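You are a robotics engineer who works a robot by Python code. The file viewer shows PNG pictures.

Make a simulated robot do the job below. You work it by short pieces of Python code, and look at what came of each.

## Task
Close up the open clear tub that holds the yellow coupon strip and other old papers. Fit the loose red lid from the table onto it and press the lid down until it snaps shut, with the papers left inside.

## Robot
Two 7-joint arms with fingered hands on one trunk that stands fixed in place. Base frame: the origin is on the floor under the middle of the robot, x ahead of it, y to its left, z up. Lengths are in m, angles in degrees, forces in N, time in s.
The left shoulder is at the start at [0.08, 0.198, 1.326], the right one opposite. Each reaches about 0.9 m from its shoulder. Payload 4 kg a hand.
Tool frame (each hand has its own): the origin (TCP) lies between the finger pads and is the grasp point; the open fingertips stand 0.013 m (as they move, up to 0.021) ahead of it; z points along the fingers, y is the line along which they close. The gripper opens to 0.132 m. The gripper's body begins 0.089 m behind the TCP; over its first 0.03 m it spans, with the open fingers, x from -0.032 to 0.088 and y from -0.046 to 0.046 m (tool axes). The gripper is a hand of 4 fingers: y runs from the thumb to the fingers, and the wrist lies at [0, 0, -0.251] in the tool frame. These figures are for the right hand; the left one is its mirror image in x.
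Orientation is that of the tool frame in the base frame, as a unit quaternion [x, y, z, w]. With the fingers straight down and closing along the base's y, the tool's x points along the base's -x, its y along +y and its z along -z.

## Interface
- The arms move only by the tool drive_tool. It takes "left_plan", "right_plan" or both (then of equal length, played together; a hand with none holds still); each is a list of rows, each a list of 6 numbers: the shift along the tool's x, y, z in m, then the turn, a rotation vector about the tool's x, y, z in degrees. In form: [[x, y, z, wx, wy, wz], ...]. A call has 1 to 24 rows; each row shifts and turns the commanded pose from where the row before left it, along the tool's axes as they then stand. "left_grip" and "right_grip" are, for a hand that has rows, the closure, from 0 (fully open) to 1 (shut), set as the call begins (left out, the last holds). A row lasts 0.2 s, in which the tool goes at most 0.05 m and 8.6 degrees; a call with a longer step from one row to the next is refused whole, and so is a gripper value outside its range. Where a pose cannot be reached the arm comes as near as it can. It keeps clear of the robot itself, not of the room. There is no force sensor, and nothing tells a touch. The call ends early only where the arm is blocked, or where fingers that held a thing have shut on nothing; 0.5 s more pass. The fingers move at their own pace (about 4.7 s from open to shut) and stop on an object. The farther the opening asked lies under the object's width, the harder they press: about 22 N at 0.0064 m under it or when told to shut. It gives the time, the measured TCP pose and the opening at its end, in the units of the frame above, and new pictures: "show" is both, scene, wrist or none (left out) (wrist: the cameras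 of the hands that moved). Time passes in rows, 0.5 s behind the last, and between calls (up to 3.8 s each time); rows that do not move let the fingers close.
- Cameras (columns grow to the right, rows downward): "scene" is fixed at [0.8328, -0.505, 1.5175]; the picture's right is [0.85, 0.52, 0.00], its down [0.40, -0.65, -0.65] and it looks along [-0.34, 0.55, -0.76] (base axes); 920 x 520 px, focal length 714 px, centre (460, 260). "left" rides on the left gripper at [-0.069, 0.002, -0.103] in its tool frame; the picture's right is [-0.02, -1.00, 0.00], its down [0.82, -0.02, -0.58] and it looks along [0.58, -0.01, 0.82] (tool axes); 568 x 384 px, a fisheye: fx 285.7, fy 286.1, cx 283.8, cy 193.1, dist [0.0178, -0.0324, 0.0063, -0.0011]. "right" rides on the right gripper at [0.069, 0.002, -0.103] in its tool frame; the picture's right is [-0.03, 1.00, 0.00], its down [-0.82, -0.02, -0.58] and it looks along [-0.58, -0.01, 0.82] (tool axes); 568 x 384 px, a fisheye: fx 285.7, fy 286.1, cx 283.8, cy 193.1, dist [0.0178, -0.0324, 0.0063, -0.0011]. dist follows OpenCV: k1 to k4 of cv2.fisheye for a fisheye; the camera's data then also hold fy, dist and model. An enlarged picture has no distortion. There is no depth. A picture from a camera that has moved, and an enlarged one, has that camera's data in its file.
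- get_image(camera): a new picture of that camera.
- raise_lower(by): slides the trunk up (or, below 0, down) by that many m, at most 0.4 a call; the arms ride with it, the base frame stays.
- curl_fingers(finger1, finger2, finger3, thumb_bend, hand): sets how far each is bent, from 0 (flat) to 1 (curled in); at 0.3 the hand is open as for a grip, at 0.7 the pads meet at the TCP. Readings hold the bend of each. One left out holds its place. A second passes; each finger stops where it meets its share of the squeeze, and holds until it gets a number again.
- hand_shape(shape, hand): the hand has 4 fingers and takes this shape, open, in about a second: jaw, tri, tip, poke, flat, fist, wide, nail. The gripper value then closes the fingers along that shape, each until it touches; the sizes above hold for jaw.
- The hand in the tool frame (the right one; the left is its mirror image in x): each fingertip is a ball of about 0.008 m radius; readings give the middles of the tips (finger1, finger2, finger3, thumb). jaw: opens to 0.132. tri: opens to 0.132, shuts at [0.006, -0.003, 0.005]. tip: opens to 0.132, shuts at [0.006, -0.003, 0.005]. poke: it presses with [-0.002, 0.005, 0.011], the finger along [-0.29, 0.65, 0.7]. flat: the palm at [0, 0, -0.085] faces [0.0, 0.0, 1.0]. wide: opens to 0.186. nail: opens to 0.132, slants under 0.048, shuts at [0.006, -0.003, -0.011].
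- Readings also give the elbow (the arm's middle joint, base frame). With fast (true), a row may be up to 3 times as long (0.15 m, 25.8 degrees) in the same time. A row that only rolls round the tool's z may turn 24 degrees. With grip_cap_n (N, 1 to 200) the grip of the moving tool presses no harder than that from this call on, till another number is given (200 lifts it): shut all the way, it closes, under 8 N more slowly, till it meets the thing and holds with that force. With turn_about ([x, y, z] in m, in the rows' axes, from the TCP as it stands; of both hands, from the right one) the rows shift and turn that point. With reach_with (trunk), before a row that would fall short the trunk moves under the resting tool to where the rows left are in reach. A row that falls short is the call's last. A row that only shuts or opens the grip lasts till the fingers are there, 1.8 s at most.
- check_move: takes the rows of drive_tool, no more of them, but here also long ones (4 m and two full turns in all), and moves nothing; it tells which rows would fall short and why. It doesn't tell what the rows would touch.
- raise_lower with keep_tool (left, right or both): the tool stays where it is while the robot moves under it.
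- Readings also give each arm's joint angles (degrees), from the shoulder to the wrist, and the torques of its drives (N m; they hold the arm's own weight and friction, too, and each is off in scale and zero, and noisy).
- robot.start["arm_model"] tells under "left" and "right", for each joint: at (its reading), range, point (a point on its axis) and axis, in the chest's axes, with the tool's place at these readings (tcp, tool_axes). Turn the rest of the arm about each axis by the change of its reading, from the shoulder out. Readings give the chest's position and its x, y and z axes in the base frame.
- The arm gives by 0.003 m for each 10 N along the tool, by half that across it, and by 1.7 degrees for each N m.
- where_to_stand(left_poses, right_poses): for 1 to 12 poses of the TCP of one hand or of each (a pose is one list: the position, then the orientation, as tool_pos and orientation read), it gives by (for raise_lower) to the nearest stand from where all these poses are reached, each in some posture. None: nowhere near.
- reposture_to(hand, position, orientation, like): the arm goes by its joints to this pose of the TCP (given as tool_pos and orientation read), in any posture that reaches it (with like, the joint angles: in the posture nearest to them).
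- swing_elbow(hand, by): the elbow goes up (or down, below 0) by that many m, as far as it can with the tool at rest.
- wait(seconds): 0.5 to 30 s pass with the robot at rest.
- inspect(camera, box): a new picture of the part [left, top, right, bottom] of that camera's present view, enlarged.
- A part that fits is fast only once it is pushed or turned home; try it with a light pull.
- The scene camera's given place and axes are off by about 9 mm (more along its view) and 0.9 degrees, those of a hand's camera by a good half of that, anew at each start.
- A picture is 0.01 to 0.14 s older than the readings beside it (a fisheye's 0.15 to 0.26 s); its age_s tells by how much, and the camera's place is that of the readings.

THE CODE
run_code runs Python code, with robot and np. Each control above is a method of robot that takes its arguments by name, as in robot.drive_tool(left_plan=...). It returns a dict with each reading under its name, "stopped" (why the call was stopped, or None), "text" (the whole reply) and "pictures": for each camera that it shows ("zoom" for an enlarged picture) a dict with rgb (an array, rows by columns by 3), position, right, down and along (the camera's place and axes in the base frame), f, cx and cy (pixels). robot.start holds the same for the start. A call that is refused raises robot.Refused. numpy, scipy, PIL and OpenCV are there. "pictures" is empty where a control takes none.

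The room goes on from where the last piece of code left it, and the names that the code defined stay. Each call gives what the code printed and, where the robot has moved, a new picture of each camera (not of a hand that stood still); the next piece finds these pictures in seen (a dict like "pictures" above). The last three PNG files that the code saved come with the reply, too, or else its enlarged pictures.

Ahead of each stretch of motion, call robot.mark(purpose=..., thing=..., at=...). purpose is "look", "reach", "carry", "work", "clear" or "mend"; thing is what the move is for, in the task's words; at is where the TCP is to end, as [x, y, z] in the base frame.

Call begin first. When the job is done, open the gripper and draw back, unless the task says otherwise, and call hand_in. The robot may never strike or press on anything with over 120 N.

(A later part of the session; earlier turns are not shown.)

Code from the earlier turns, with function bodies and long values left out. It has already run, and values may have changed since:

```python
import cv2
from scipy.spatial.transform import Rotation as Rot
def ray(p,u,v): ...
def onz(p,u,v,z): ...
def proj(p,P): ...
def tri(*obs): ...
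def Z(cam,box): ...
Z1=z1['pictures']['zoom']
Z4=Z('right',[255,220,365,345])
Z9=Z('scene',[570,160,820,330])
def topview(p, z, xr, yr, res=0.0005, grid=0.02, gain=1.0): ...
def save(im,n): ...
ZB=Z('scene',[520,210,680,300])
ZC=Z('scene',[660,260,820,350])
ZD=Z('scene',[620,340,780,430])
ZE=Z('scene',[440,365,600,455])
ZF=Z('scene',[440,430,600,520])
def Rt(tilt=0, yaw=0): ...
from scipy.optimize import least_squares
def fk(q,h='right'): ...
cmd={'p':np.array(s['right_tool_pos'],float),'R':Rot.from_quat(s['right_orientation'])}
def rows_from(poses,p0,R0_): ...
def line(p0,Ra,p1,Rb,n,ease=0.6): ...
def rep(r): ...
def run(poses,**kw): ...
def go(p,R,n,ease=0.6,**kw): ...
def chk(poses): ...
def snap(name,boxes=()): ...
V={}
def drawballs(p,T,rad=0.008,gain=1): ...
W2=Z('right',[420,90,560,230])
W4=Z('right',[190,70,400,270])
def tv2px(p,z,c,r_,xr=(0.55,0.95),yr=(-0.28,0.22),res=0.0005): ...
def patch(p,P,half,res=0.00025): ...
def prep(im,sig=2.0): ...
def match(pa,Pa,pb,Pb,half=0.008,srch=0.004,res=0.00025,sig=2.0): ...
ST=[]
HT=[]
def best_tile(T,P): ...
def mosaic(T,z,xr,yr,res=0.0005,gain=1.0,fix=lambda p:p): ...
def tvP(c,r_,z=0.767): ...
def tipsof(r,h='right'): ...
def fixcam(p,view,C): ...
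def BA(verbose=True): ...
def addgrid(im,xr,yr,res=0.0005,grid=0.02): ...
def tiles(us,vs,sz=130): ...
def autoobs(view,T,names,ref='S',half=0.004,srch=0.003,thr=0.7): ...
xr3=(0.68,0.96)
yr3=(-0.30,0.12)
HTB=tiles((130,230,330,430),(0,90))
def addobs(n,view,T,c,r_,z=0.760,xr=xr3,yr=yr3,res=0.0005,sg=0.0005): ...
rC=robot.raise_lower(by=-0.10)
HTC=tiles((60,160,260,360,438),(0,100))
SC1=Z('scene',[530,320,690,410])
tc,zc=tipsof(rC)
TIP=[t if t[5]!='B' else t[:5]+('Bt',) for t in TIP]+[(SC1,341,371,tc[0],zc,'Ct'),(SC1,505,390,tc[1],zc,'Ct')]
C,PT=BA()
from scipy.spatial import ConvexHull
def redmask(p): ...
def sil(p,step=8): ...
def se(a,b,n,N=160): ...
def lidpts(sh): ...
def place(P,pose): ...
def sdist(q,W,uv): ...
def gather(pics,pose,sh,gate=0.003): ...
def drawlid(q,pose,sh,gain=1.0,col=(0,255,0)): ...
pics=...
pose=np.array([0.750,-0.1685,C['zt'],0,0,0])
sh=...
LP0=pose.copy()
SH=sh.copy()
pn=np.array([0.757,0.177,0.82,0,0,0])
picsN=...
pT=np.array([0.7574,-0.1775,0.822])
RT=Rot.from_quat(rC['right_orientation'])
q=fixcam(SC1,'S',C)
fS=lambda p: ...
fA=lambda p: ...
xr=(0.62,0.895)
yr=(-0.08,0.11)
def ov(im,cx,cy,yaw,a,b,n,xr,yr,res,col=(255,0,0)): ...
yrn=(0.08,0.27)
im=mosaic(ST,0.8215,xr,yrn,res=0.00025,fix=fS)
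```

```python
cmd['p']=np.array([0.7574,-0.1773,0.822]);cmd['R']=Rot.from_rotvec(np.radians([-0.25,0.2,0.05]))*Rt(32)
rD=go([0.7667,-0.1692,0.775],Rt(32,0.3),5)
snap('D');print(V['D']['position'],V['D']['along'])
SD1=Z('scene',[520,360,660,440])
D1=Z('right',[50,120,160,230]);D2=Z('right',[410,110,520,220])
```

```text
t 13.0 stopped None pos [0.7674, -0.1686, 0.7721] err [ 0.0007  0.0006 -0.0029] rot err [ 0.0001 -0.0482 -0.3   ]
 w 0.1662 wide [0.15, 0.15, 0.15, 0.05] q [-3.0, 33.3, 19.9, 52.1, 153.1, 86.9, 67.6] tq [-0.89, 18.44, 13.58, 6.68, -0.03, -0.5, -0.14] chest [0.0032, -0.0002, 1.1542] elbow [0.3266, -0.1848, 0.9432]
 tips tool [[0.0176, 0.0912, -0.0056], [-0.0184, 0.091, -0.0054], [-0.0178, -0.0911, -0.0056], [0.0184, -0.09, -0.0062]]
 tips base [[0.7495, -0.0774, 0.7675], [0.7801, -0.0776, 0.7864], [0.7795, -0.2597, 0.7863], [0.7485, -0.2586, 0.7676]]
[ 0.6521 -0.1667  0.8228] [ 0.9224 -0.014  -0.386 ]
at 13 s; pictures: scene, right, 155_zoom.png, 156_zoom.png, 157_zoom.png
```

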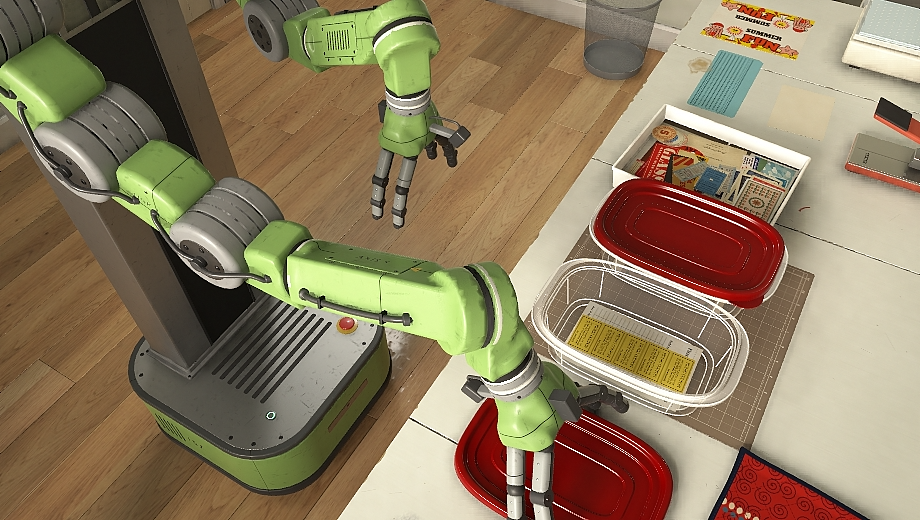

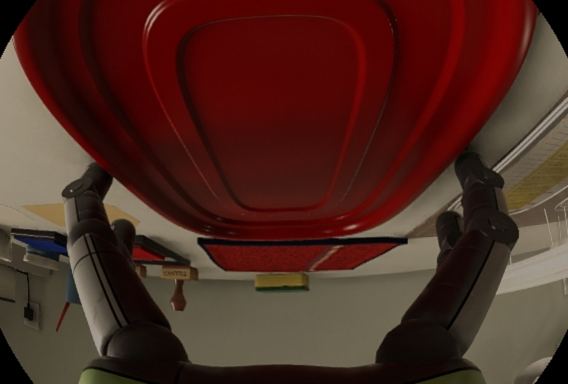

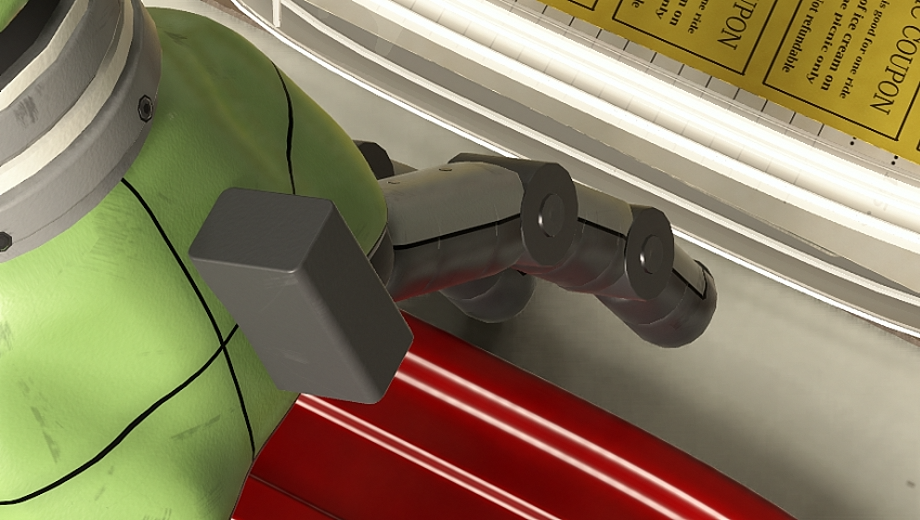

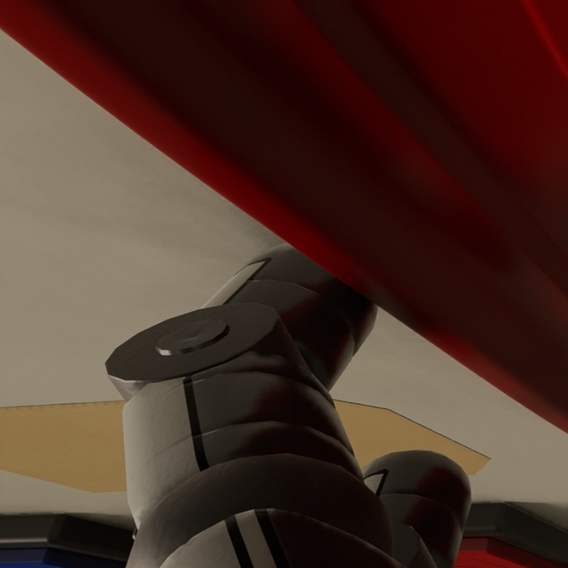

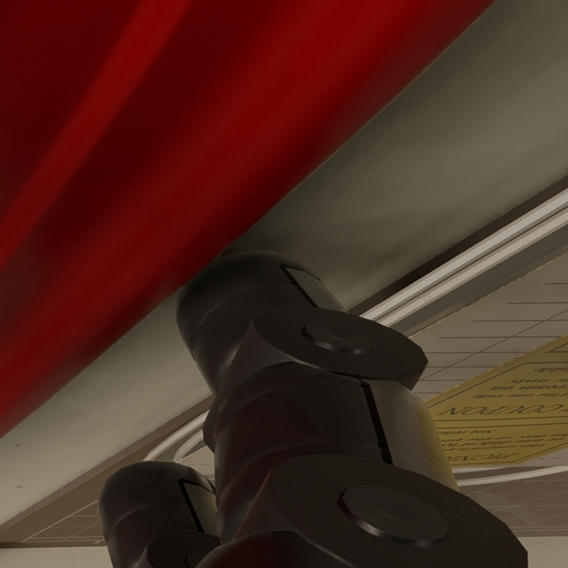

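```python
def toolcam(p):
    q=dict(p);al=np.array([-0.5762,-0.0146,0.8171]);ri=np.array([-0.0255,0.9997,0.0]);q['position']=np.array([0.0687,0.0018,-0.1028]);q['along']=al;q['right']=ri;q['down']=np.cross(al,ri)
    return fixcam(q,'x',C)
def comp(p,R,pose): return np.r_[p+R.apply(pose[:3]),(R*Rot.from_rotvec(pose[3:])).as_rotvec()]
def rel(p,R,pose): return np.r_[R.inv().apply(pose[:3]-p),(R.inv()*Rot.from_rotvec(pose[3:])).as_rotvec()]
LPTS=lidpts(SH)
def fitlid(pics,pose,gates=(0.004,0.002,0.001),free=(0,1,2,3,4,5)):
    pose=pose.copy();free=list(free)
    for gate in gates:
        G=gather(pics,pose,SH,gate)
        def f(x):
            po=pose.copy();po[free]=x;W=place(LPTS,po);return np.concatenate([sdist(q,W,uv) for q,uv in G])*1000
        so=least_squares(f,pose[free],x_scale=1e-3,loss='cauchy',f_scale=0.3);pose[free]=so.x
    print('fit n',len(so.fun),'med',np.median(np.abs(so.fun)).round(3))
    return pose
HTD=tiles((20,120,220,320,420),(0,110),140)
LT=fitlid([toolcam(p) for p in HTD],rel(cmd['p'],cmd['R'],LP0))
print(LT,comp(cmd['p'],cmd['R'],LT))
def tips_in_lid(r,LT): return Rot.from_rotvec(LT[3:]).inv().apply(np.array(r['right_fingertips'])-LT[:3])
print(tips_in_lid(rD,LT))
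save(np.hstack([drawlid(toolcam(HTD[i]),LT,SH,1.5) for i in (5,7)]),'a.png')
td,_=tipsof(rD);save(drawballs(fixcam(SD1,'S',C),td),'b.png')
```

```text
fit n 434 med 0.087
[ 0.0219 -0.0014  0.0034 -0.0008 -2.5787 -0.0017] [ 0.7499 -0.1707  0.7605 -0.0014  0.0044  0.0055]
[[-0.0011  0.0926  0.01  ]
 [ 0.0294  0.0923  0.0291]
 [ 0.0288 -0.0898  0.0287]
 [-0.0021 -0.0886  0.0099]]
at 13 s; pictures: a.png, b.png
```

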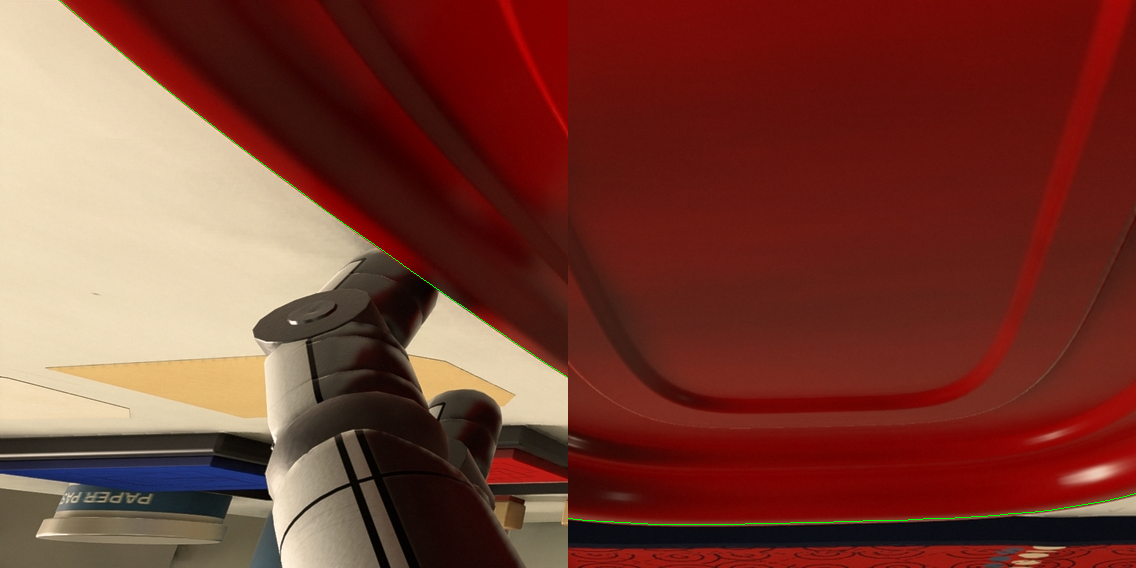

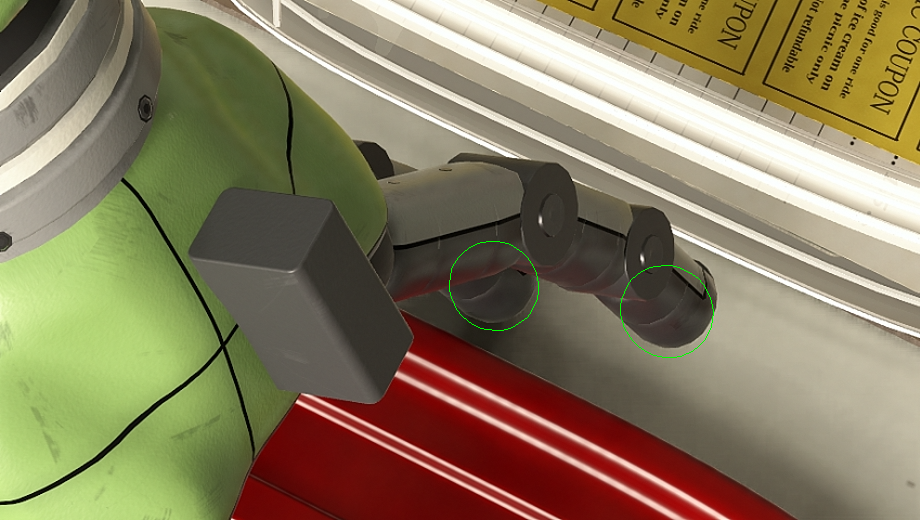

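```python
p1=cmd['p']+[0,-0.0015,0]
rE=run([(p1,cmd['R'])]*5,right_grip=0.22)
HTE=tiles((20,120,220,320,420),(0,110),140)
LT=fitlid([toolcam(p) for p in HTE],LT)
print(LT,comp(cmd['p'],cmd['R'],LT));print(tips_in_lid(rE,LT))
SE1=Z('scene',[520,360,660,440])
E1=Z('right',[50,120,160,230]);E2=Z('right',[410,110,520,220])
```

```text
t 14.5 stopped None pos [0.767, -0.1704, 0.7754] err [0.0003 0.0003 0.0004] rot err [-0.0785 -0.0484 -0.4418]
 w 0.127 wide [0.21, 0.37, 0.36, 0.32] q [-2.8, 33.3, 20.1, 52.1, 153.0, 87.2, 67.3] tq [-1.36, 16.19, 10.99, 4.6, 0.16, -0.02, -0.1] chest [0.0013, 0.0009, 1.1536] elbow [0.3266, -0.1848, 0.9432]
 tips tool [[0.0179, 0.084, -0.0009], [-0.0179, 0.0617, 0.0074], [-0.0175, -0.0638, 0.0068], [0.0175, -0.0855, -0.0007]]
 tips base [[0.7516, -0.0864, 0.7665], [0.7863, -0.1087, 0.7785], [0.7853, -0.2342, 0.779], [0.7516, -0.2559, 0.7668]]
Traceback (most recent call last):
  File "code27", line 5, in <module>
    LT=fitlid([toolcam(p) for p in HTE],LT)
  File "code26", line 14, in fitlid
    so=least_squares(f,pose[free],x_scale=1e-3,loss='cauchy',f_scale=0.3);pose[free]=so.x
  File "code26", line 13, in f
    po=pose.copy();po[free]=x;W=place(LPTS,po);return np.concatenate([sdist(q,W,uv) for q,uv in G])*1000
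                                                                      ~~~~~^^^^^^^^
  File "code23", line 26, in sdist
    U=proj(q,W);H=ConvexHull(U);D=uv@H.equations[:,:2].T+H.equations[:,2];k=D.argmax(1)
                  ~~~~~~~~~~^^^
ValueError: No points given
at 14 s; pictures: scene, right, 177_zoom.png, 178_zoom.png, 179_zoom.png
```

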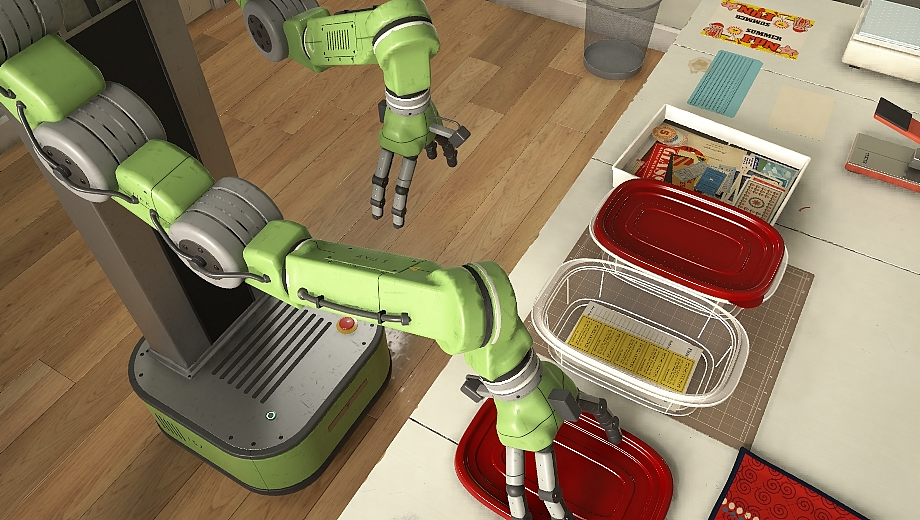

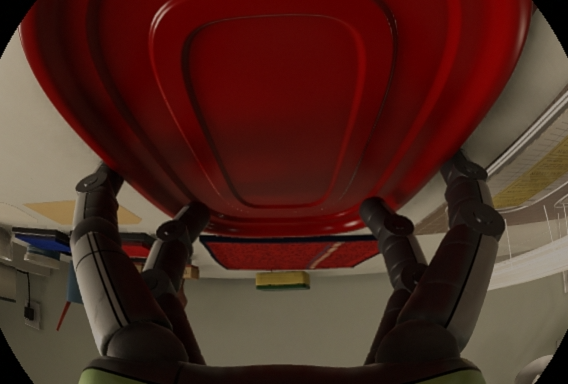

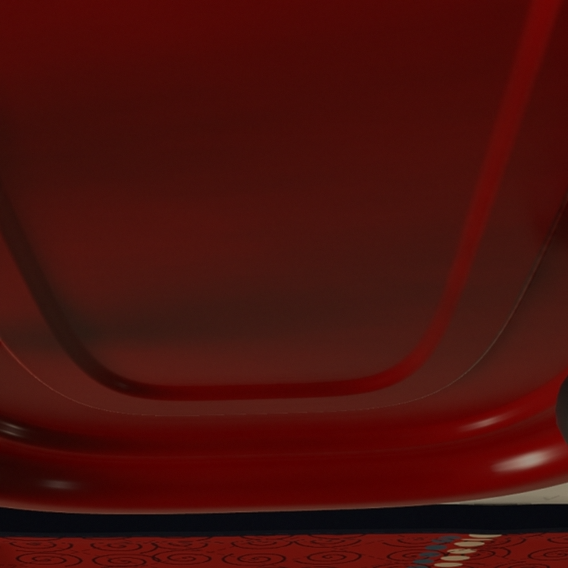

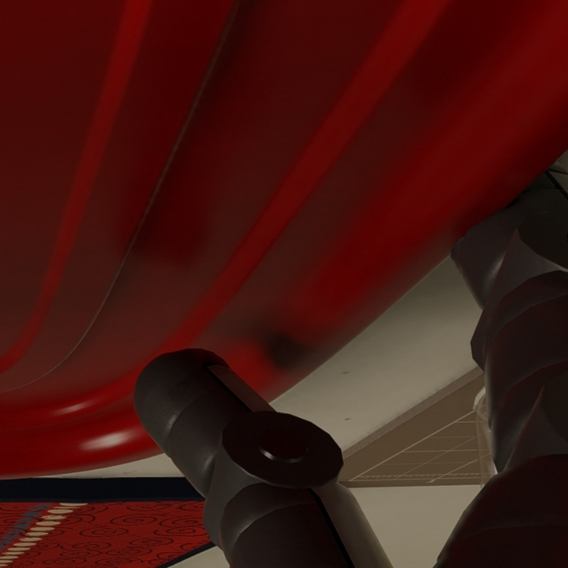

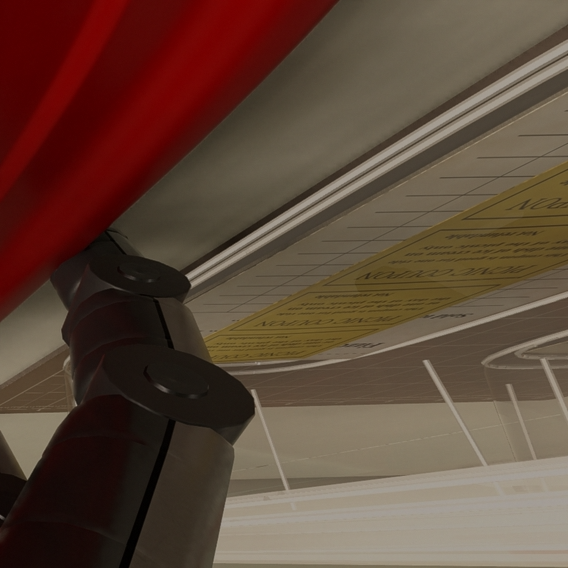

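```python
def fitlid(pics,pose,gates=(0.004,0.002,0.001),free=(0,1,2,3,4,5)):
    pose=pose.copy();free=list(free);sc=np.array([0.005]*3+[0.05]*3)[free]
    for gate in gates:
        G=gather(pics,pose,SH,gate);p0=pose.copy()
        def f(x):
            po=p0.copy();po[free]+=x*sc;W=place(LPTS,po);return np.r_[np.concatenate([sdist(q,W,uv) for q,uv in G])*1000,0.1*x]
        so=least_squares(f,np.full(len(free),0.01),bounds=(-3,3),loss='soft_l1' if gate>0.003 else 'cauchy',f_scale=0.3,diff_step=None);pose[free]+=so.x*sc
    print('fit n',len(so.fun),'med',np.median(np.abs(so.fun)).round(3))
    return pose
g=snap('E');print(g['text'])
HTE=tiles((20,120,220,320,420),(0,110),140)
LT=fitlid([toolcam(p) for p in HTE],rel(cmd['p'],cmd['R'],LP0)+[0,-0.001,0,0,0,0])
print(LT,comp(cmd['p'],cmd['R'],LT));print(tips_in_lid(rE,LT))
SE1=Z('scene',[530,375,670,455])
save(np.clip(V['E']['rgb']*1.6,0,255).astype(np.uint8),'a.png');save(SE1['rgb'],'b.png')
save(np.hstack([drawlid(toolcam(HTE[i]),LT,SH,1.8) for i in (5,8)]),'c.png')
```

```text
taken
fit n 409 med 0.077
[ 0.0222 -0.0006  0.0063 -0.0025 -2.577  -0.006 ] [ 0.7512 -0.1714  0.7578 -0.0048  0.006   0.0058]
[[-0.0002  0.0846  0.0088]
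 [ 0.0345  0.0622  0.0209]
 [ 0.0338 -0.0633  0.0206]
 [ 0.0002 -0.0849  0.0081]]
at 14 s; pictures: a.png, b.png, c.png
```

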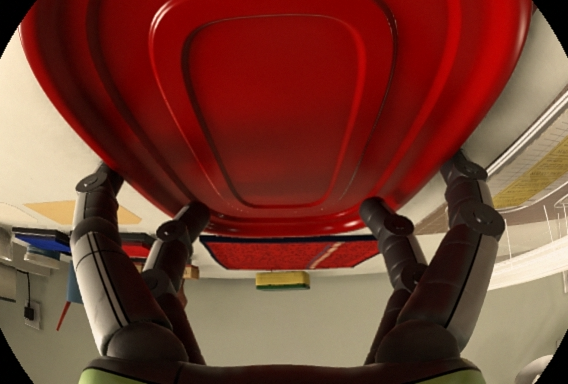

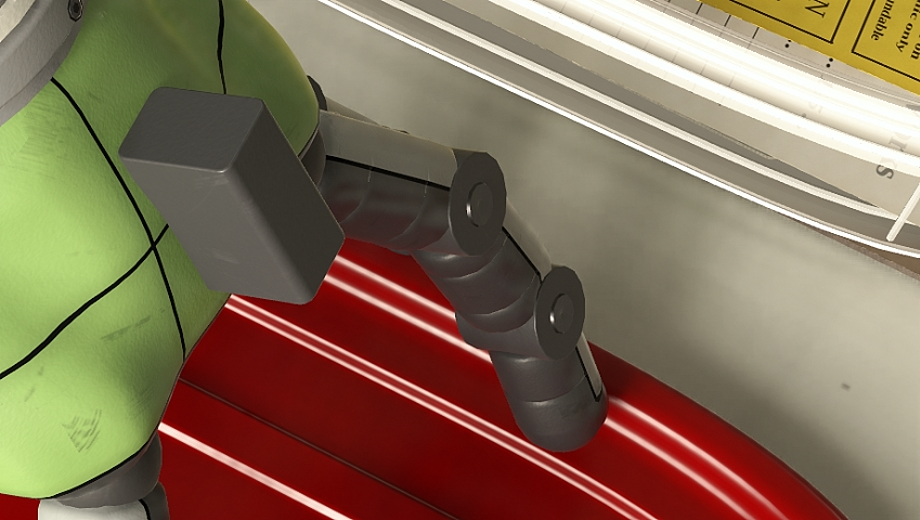

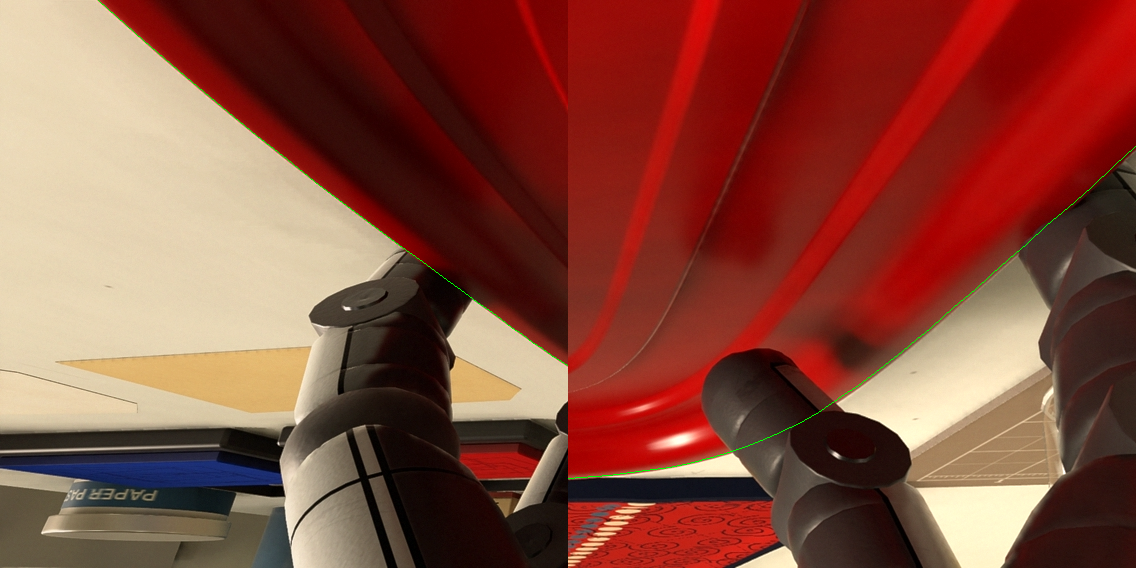

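```python
robot.mark(purpose='carry',thing='loose red lid',at=[0.774,0.013,0.85])
rF=go(cmd['p']+[0,0,0.035],cmd['R'],4)
HTF=tiles((20,120,220,320,420),(0,110),140)
LT=fitlid([toolcam(p) for p in HTF],LT)
print(LT,comp(cmd['p'],cmd['R'],LT));print(tips_in_lid(rF,LT))
save(np.hstack([drawlid(toolcam(HTF[i]),LT,SH,1.8) for i in (5,8)]),'c.png')
```

```text
t 15.8 stopped None pos [0.7671, -0.17, 0.8122] err [0.0004 0.0007 0.0022] rot err [ 0.0001 -0.0482 -0.3   ]
 w 0.1364 wide [0.22, 0.42, 0.43, 0.11] q [-2.8, 33.7, 23.2, 53.2, 150.7, 93.1, 64.9] tq [-0.63, 19.42, 13.99, 6.41, -0.1, -0.37, -0.13] chest [0.0023, 0.0004, 1.1556] elbow [0.3326, -0.1829, 0.9543]
 tips tool [[0.018, 0.0832, -0.0002], [-0.0178, 0.0529, 0.0088], [-0.0179, -0.0519, 0.0096], [0.0175, -0.0855, -0.0007]]
 tips base [[0.7517, -0.0868, 0.8028], [0.7869, -0.1171, 0.8142], [0.7874, -0.2219, 0.8136], [0.7519, -0.2555, 0.8035]]
fit n 371 med 0.116
[ 0.0197 -0.0001  0.0097 -0.0743 -2.495   0.0119] [ 0.7552 -0.1709  0.7913 -0.0071  0.0872  0.062 ]
[[ 0.0001  0.0833  0.0097]
 [ 0.0323  0.051   0.0238]
 [ 0.027  -0.0536  0.0222]
 [-0.0093 -0.0851  0.0089]]
at 16 s; pictures: scene, right, c.png
```

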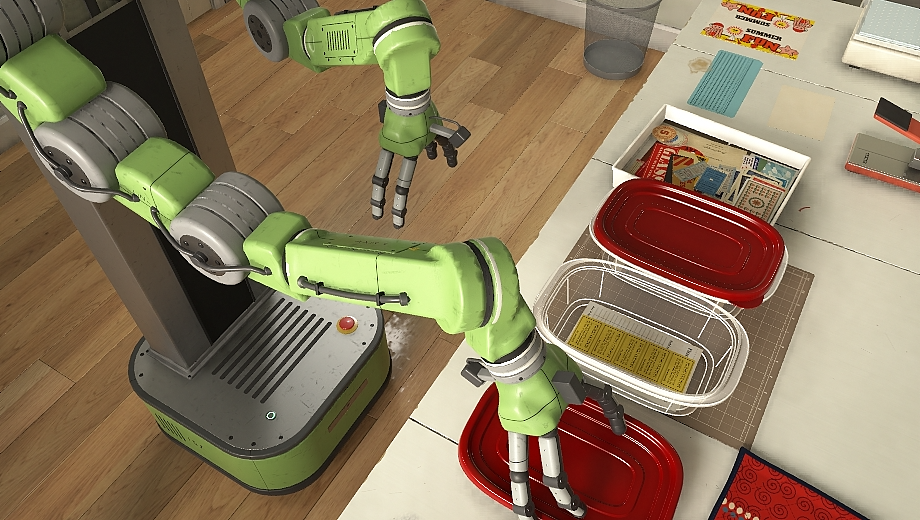

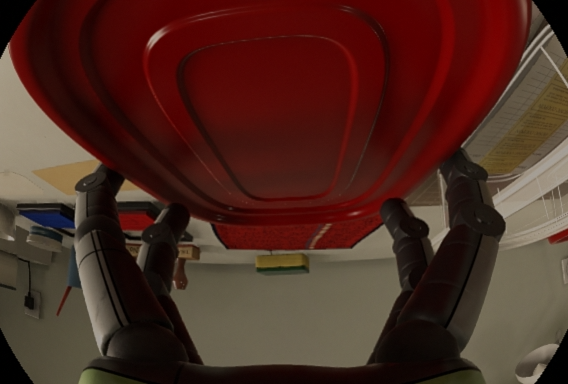

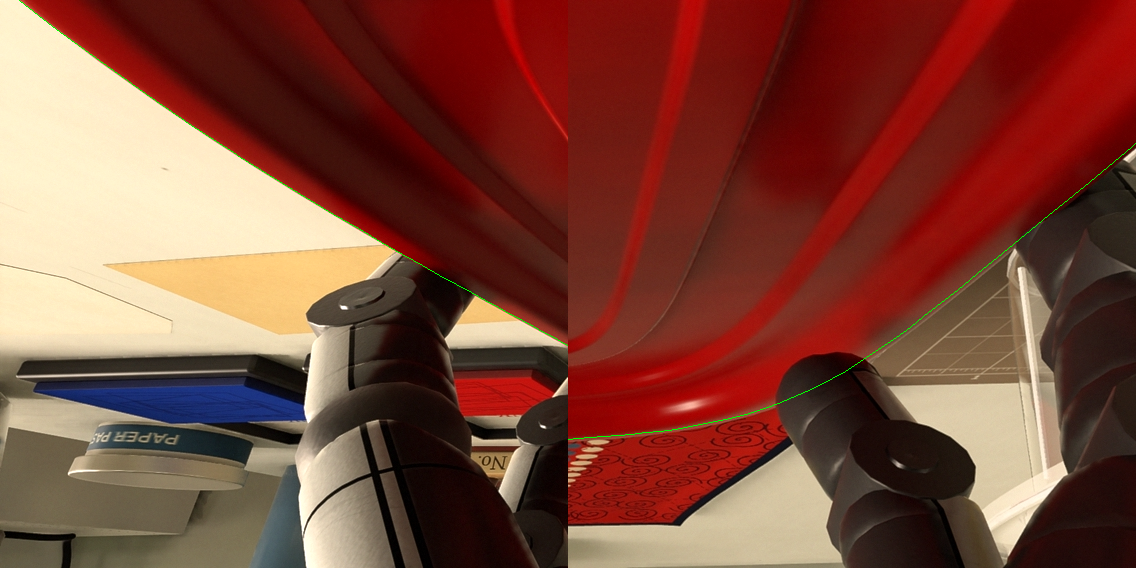

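```python
print(rF['text'])
print(robot.check_move(right_plan=[[0]*6])['text'])
HTF=tiles((20,120,220,320,420),(0,110),140)
LT=fitlid([toolcam(p) for p in HTF],LT)
print(LT,comp(cmd['p'],cmd['R'],LT));print(tips_in_lid(rF,LT))
SF=Z('scene',[440,360,720,520])
print(fitlid([fS(SF)],comp(cmd['p'],cmd['R'],LT)))
F1=Z('right',[50,120,200,270]);F2=Z('right',[370,110,520,260])
save(np.clip(np.hstack([F1['rgb'],F2['rgb']])*2.0,0,255).astype(np.uint8),'a.png');save(drawlid(fS(SF),comp(cmd['p'],cmd['R'],LT),SH),'b.png')
```

```text
time_s: 15.8
left_tool_pos: [0.3708, 0.1182, 0.7828]
left_orientation: [0.0, 1.0, 0.0, -0.001]
left_gripper_width: 0.1316
left_shape: jaw
left_bend: [0.3, 0.3, 0.3, 0.3]
left_fingertips: [[-0.0178, 0.074, 0.0047], [0.0185, 0.0741, 0.0051], [0.0181, -0.0743, 0.0052], [-0.0175, -0.0739, 0.0052]]
left_joint angles: [-15.4, -47.4, 86.2, 77.6, 111.3, 158.0, -143.3]
left_joint torques: [-0.89, 4.06, 10.47, 6.0, 0.17, -0.12, 0.08]
left_elbow: [0.0928, 0.1934, 0.9313]
right_tool_pos: [0.7671, -0.17, 0.8122]
right_orientation: [0.0, 0.961, 0.0, 0.276]
right_gripper_width: 0.1364
right_shape: wide
right_bend: [0.22, 0.42, 0.43, 0.11]
right_fingertips: [[0.018, 0.0832, -0.0002], [-0.0178, 0.0529, 0.0088], [-0.0179, -0.0519, 0.0096], [0.0175, -0.0855, -0.0007]]
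right_joint angles: [-2.8, 33.7, 23.2, 53.2, 150.7, 93.1, 64.9]
right_joint torques: [-0.63, 19.42, 13.99, 6.41, -0.1, -0.37, -0.13]
right_elbow: [0.3326, -0.1829, 0.9543]
right joints allow a turn about the tool's z of: [100.0, -240.0]
trunk travel left (down, up): [-0.562, 0.278]
chest position: [0.0023, 0.0004, 1.1556]
chest axes: [[1.0, 0.0, -0.0024], [0.0, 1.0, 0.0], [0.0024, 0.0, 1.0]]
every row is in reach
right fingertips at the last pose, as now bent (base frame): [[0.751, -0.087, 0.801], [0.787, -0.117, 0.812], [0.787, -0.223, 0.811], [0.751, -0.255, 0.801]]
fit n 369 med 0.112
[ 0.0197 -0.0001  0.0098 -0.0746 -2.4948  0.0116] [ 0.7552 -0.1708  0.7913 -0.0074  0.0874  0.0622]
[[ 0.0001  0.0833  0.0098]
 [ 0.0323  0.051   0.0238]
 [ 0.0269 -0.0536  0.0222]
 [-0.0094 -0.0851  0.0088]]
fit n 119 med 0.087
[ 0.7564 -0.1703  0.7934 -0.0145  0.0594  0.0631]
at 16 s; pictures: scene, a.png, b.png
```

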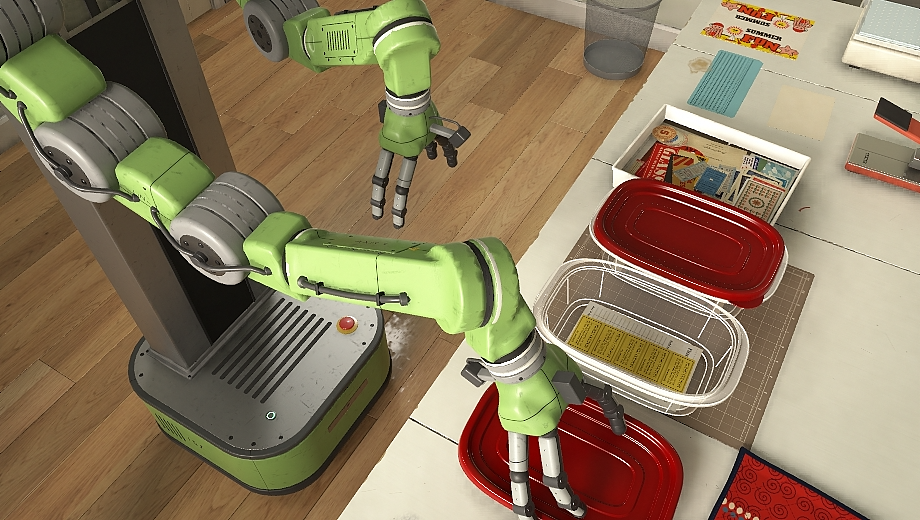

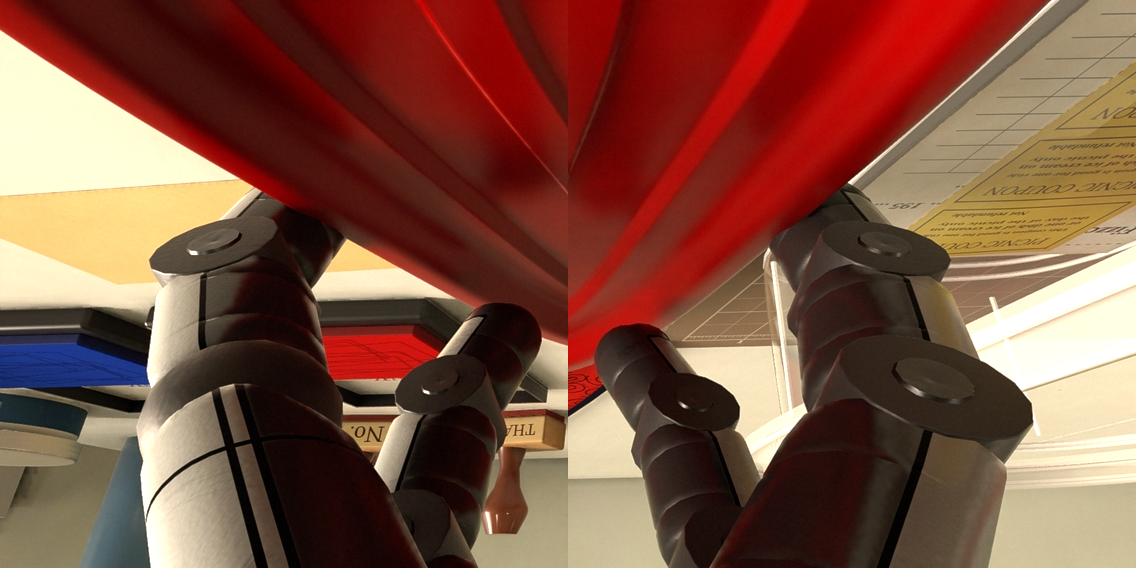

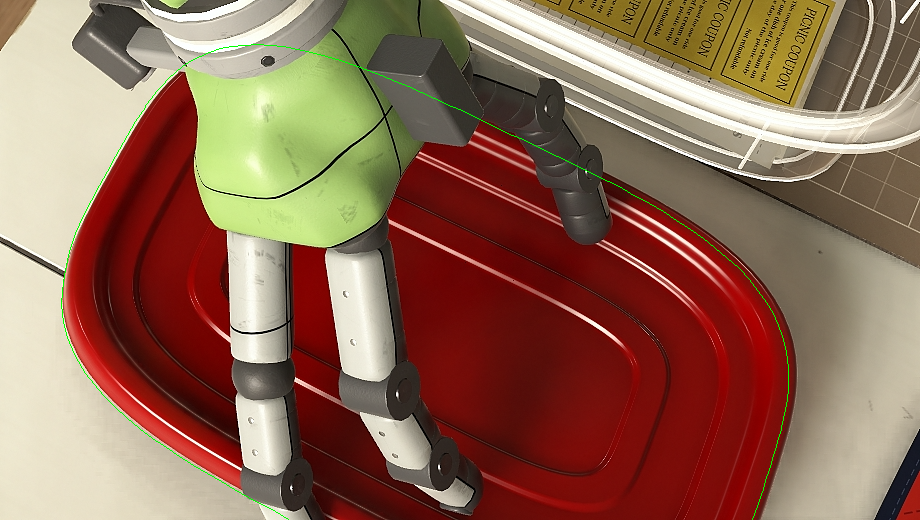

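```python
rG=run([(cmd['p'],cmd['R'])],right_grip=1.0)
def handfit(LT,r,gates=(0.006,0.003,0.001)):
    H=tiles((20,120,220,320,420),(0,110),140)
    LT=fitlid([toolcam(p) for p in H],LT,gates)
    W=comp(cmd['p'],cmd['R'],LT);print('LT',LT,'world',W[:3],np.degrees(W[3:]));print(tips_in_lid(r,LT))
    save(np.hstack([drawlid(toolcam(H[i]),LT,SH,1.8) for i in (5,8)]),'c.png');return LT
LT=handfit(LT,rG)
SF=Z('scene',[440,360,720,520]);W=fitlid([fS(SF)],comp(cmd['p'],cmd['R'],LT));print(W[:3],np.degrees(W[3:]))
```

```text
t 16.7 stopped stopped in row 1 (right hand): the held thing left the tool; the commanded pose is now the measured one pos [0.7669, -0.17, 0.8119] err [0.0002 0.0007 0.0019] rot err [ 0.0001 -0.0482 -0.3   ]
 w 0.0641 wide [0.56, 0.61, 0.61, 0.42] q [-2.8, 33.7, 23.1, 53.2, 150.7, 93.1, 64.9] tq [-0.17, 19.1, 13.69, 6.37, -0.13, -0.44, -0.11] chest [0.0023, 0.0004, 1.1557] elbow [0.3326, -0.1829, 0.9543]
 tips tool [[0.0176, 0.0307, 0.0062], [-0.0179, 0.0229, 0.0052], [-0.0186, -0.0231, 0.0052], [0.0182, -0.0463, 0.008]]
 tips base [[0.7553, -0.1393, 0.7973], [0.7848, -0.1471, 0.817], [0.7854, -0.1931, 0.8174], [0.7557, -0.2163, 0.7955]]
fit n 106 med 0.197
LT [ 0.0239  0.0382 -0.0059 -0.0503 -2.3693 -0.1118] world [ 0.7431 -0.1327  0.8023] [-5.4739 12.0961  1.0847]
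[[ 0.013  -0.0071 -0.005 ]
 [ 0.0377 -0.0174  0.0196]
 [ 0.0381 -0.0632  0.0157]
 [ 0.0135 -0.0836 -0.0141]]
fit n 20 med 0.076
[ 0.748  -0.1622  0.8337] [-24.82    21.6845  17.9882]
at 19 s; pictures: scene, right, c.png
```

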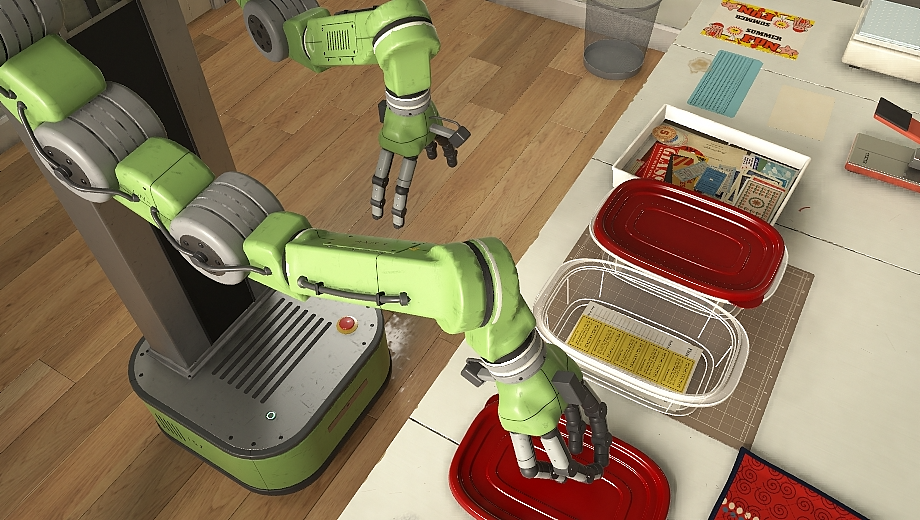

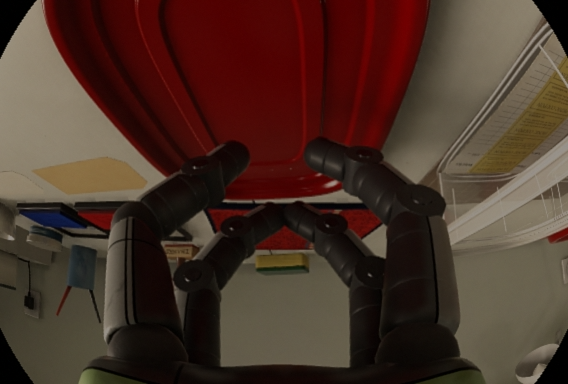

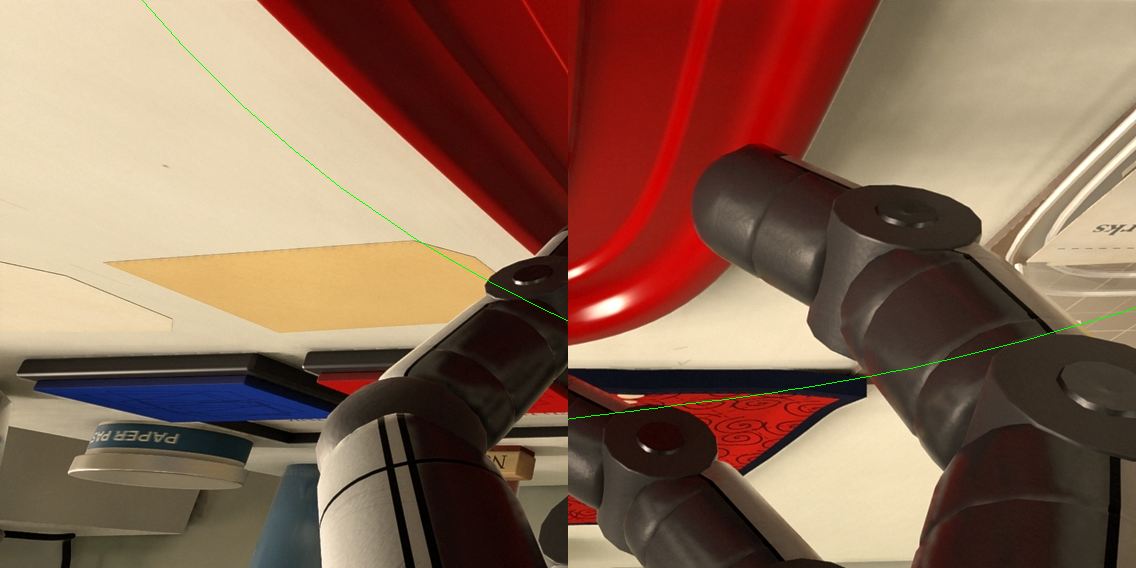

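```python
cmd['p']=np.array([0.7666,-0.1697,0.8105]);cmd['R']=Rot.from_quat(rG['right_orientation'])
SG=Z('scene',[430,360,710,520]);HG=tiles((20,120,220,320,420),(0,110),140)
W=fitlid([fS(SG)],np.array([0.752,-0.187,C['zt'],0,0,0.0]),gates=(0.01,0.004,0.002,0.001),free=(0,1,5));print(W[:3],np.degrees(W[3:]))
LP1=W.copy()
LT=fitlid([toolcam(p) for p in HG],rel(cmd['p'],cmd['R'],W));W2_=comp(cmd['p'],cmd['R'],LT);print(W2_[:3],np.degrees(W2_[3:]))
save(drawlid(fS(SG),W,SH),'a.png')
now=Z('scene',[620,340,780,430]);print('tub diff',np.abs(cv2.GaussianBlur(now['rgb'],(0,0),2).astype(int)-cv2.GaussianBlur(ZD['rgb'],(0,0),2)).mean())
g1=cv2.cvtColor(now['rgb'],cv2.COLOR_RGB2GRAY).astype(np.float32)[:300,:430];g2=cv2.cvtColor(ZD['rgb'],cv2.COLOR_RGB2GRAY).astype(np.float32)[:300,:430];print(cv2.phaseCorrelate(g1,g2))
```

```text
fit n 98 med 0.148
[ 0.7532 -0.1856  0.7592] [0.     0.     3.5391]
fit n 396 med 0.07
[ 0.7521 -0.186   0.7596] [-0.0719  0.1458  2.9583]
tub diff 9.764878065774806
((-0.013713135486312922, 0.014965843824739977), 0.9640502133928699)
at 19 s; pictures: a.png
```

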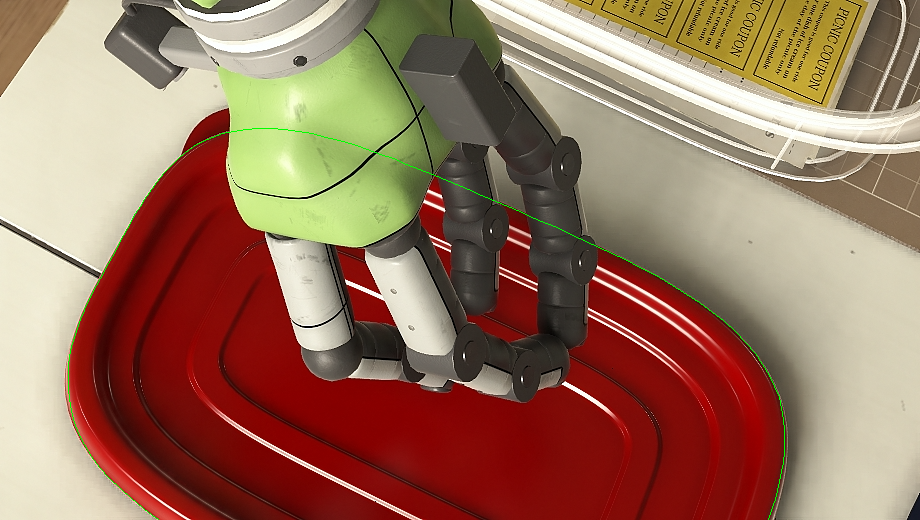

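```python
yaw=3.1
PG=np.array([0.7521,-0.186,0.7596])+Rot.from_euler('z',yaw,degrees=True).apply([0.0156,0.0003,0.0161]);print(PG)
robot.mark(purpose='mend',thing='loose red lid',at=[float(v) for v in PG.round(4)])
r=go([PG[0],PG[1],cmd['p'][2]],Rt(32,yaw),6,right_grip=0.12)
```

```text
[ 0.7677 -0.1849  0.7757]
t 20.9 stopped None pos [0.7688, -0.1844, 0.8108] err [0.0011 0.0005 0.0003] rot err [0.0237 0.1729 0.1282]
 w 0.1416 wide [0.19, 0.19, 0.19, 0.32] q [-0.5, 33.8, 23.3, 52.9, 153.6, 93.4, 59.4] tq [-0.69, 19.35, 13.64, 6.21, -0.02, -0.37, -0.15] chest [0.0022, 0.0003, 1.1557] elbow [0.3368, -0.1958, 0.9536]
 tips tool [[0.0179, 0.0863, -0.0025], [-0.0187, 0.0873, -0.0015], [-0.0182, -0.0861, -0.0027], [0.0175, -0.0858, -0.0017]]
 tips base [[0.7474, -0.0992, 0.8035], [0.779, -0.0964, 0.822], [0.7877, -0.2696, 0.8226], [0.7579, -0.2709, 0.803]]
at 21 s; pictures: scene, right
```

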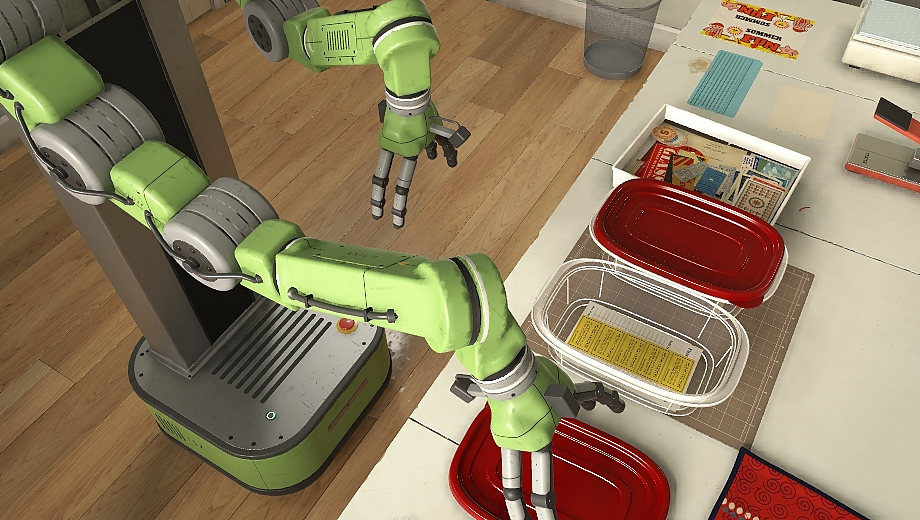

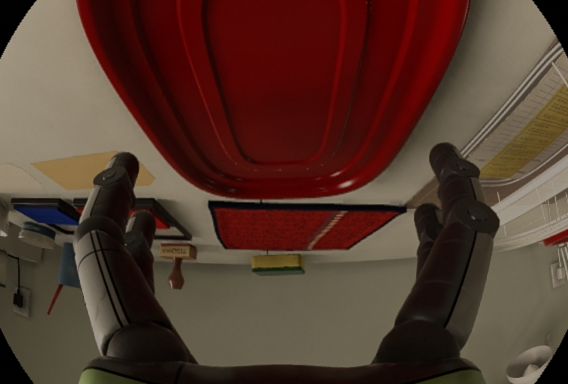

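```python
LT=handfit(rel(cmd['p'],cmd['R'],LP1),r)
Wn=comp(cmd['p'],cmd['R'],LT)
assert np.abs(Wn[:3]-[0.7521,-0.186,0.7596]).max()<0.003
PG=Wn[:3]+Rot.from_euler('z',yaw,degrees=True).apply([0.0156,0.0003,0.0161])
rH=go(PG,Rt(32,yaw),6)
LT=handfit(rel(cmd['p'],cmd['R'],Wn),rH)
```

```text
fit n 469 med 0.055
LT [ 0.0386 -0.0005  0.0358  0.0059 -2.5807 -0.0015] world [ 0.7539 -0.1861  0.7597] [0.005  0.1369 2.8395]
[[-0.0032  0.0868  0.0435]
 [ 0.0283  0.088   0.0621]
 [ 0.028  -0.0854  0.0629]
 [-0.0017 -0.0853  0.043 ]]
t 22.8 stopped None pos [0.7695, -0.184, 0.7749] err [ 0.      0.001  -0.0009] rot err [0.0237 0.1729 0.1282]
 w 0.1612 wide [0.15, 0.15, 0.15, 0.08] q [-0.6, 34.3, 19.6, 51.1, 156.2, 87.0, 61.9] tq [-0.42, 19.62, 13.68, 6.59, 0.03, -0.47, -0.12] chest [0.0022, 0.0003, 1.1557] elbow [0.3309, -0.1927, 0.9457]
 tips tool [[0.0174, 0.0906, -0.005], [-0.018, 0.0892, -0.0047], [-0.0173, -0.091, -0.0047], [0.018, -0.0898, -0.005]]
 tips base [[0.747, -0.0945, 0.77], [0.7773, -0.0942, 0.7884], [0.7868, -0.2742, 0.788], [0.7567, -0.2747, 0.7696]]
fit n 445 med 0.074
LT [ 0.0229 -0.0012  0.0058  0.0048 -2.5828 -0.0053] world [ 0.7532 -0.1871  0.7587] [-0.1598  0.0097  2.8412]
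[[-0.0014  0.0918  0.0123]
 [ 0.0287  0.0905  0.0309]
 [ 0.029  -0.0897  0.03  ]
 [-0.0011 -0.0886  0.0115]]
at 23 s; pictures: scene, right, c.png
```

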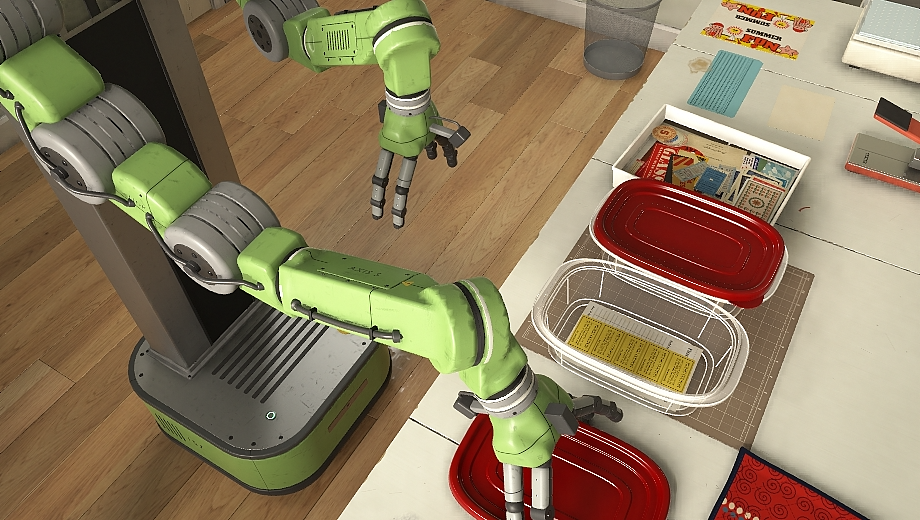

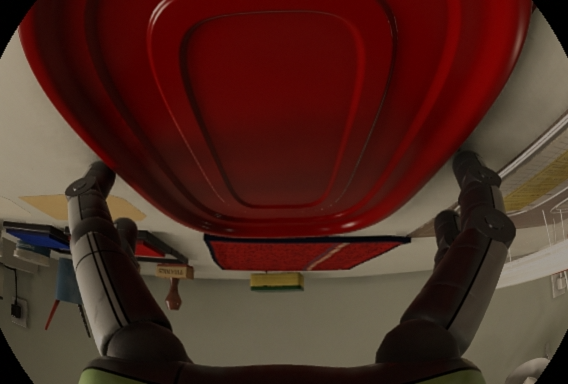

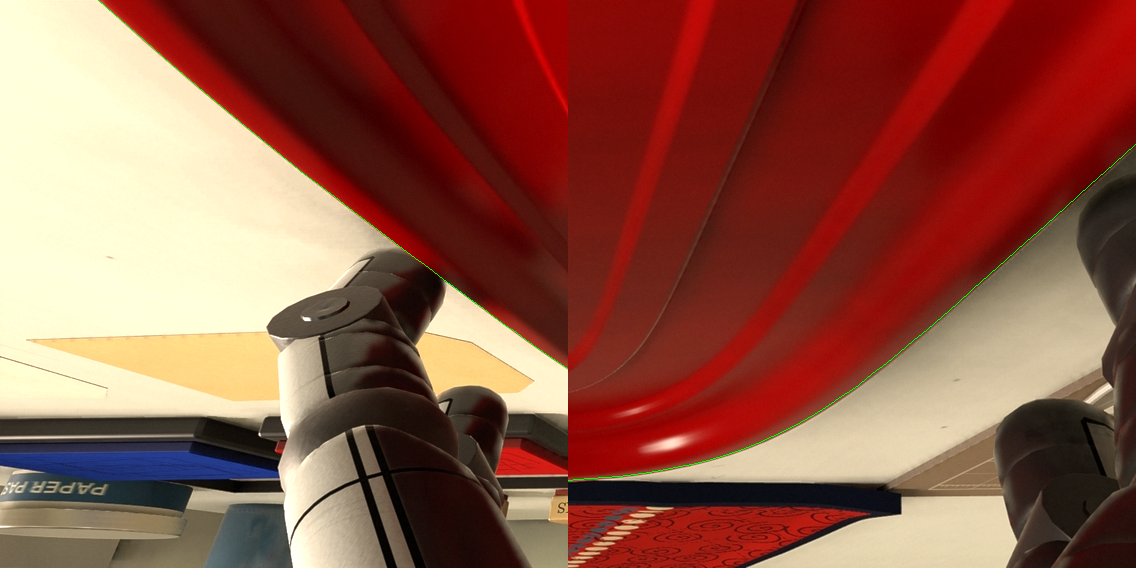

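```python
r=run([(cmd['p']+[0,-0.0014,-0.0013],cmd['R'])],grip_cap_n=12)
rI=robot.curl_fingers(finger1=0.35,thumb_bend=0.35,hand='right');rep(rI)
LT=handfit(LT,rI)
```

```text
t 23.4 stopped None pos [0.7689, -0.1866, 0.7749] err [-0.0006 -0.0002  0.0004] rot err [0.0237 0.1729 0.1282]
 w 0.1612 wide [0.15, 0.15, 0.15, 0.08] q [-0.5, 34.1, 19.6, 51.3, 156.3, 86.9, 61.9] tq [-0.83, 18.44, 13.1, 6.54, 0.0, -0.5, -0.09] chest [0.0022, 0.0003, 1.1557] elbow [0.33, -0.194, 0.9451]
 tips tool [[0.0174, 0.0906, -0.005], [-0.018, 0.0892, -0.0047], [-0.0173, -0.091, -0.0047], [0.018, -0.0898, -0.005]]
 tips base [[0.7464, -0.0971, 0.77], [0.7767, -0.0968, 0.7884], [0.7862, -0.2768, 0.788], [0.7561, -0.2773, 0.7696]]
t 24.3 stopped None pos [0.7685, -0.1853, 0.7763] err [-0.001   0.0011  0.0018] rot err [-0.118   0.169   0.2068]
 w 0.1558 fingers [0.2, 0.15, 0.15, 0.11] q [-0.6, 34.1, 19.7, 51.3, 156.0, 87.0, 61.8] tq [-0.85, 17.0, 11.55, 5.23, 0.09, -0.03, 0.01] chest [0.0019, 0.0007, 1.1555] elbow [0.3332, -0.1965, 0.9465]
 tips tool [[0.0183, 0.0849, -0.002], [-0.018, 0.0892, -0.0047], [-0.0173, -0.091, -0.0047], [0.0182, -0.0858, -0.0008]]
 tips base [[0.747, -0.1015, 0.7682], [0.7761, -0.0955, 0.7896], [0.7859, -0.2754, 0.7896], [0.7576, -0.2719, 0.7675]]
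fit n 452 med 0.101
LT [ 0.0202  0.0002  0.0069  0.006  -2.5767 -0.002 ] world [ 0.7561 -0.187   0.7579] [-0.0195  0.3643  2.8287]
[[-0.0036  0.0847  0.0086]
 [ 0.0256  0.0892  0.0303]
 [ 0.0258 -0.091   0.0299]
 [-0.0021 -0.086   0.0076]]
at 24 s; pictures: scene, right, c.png
```

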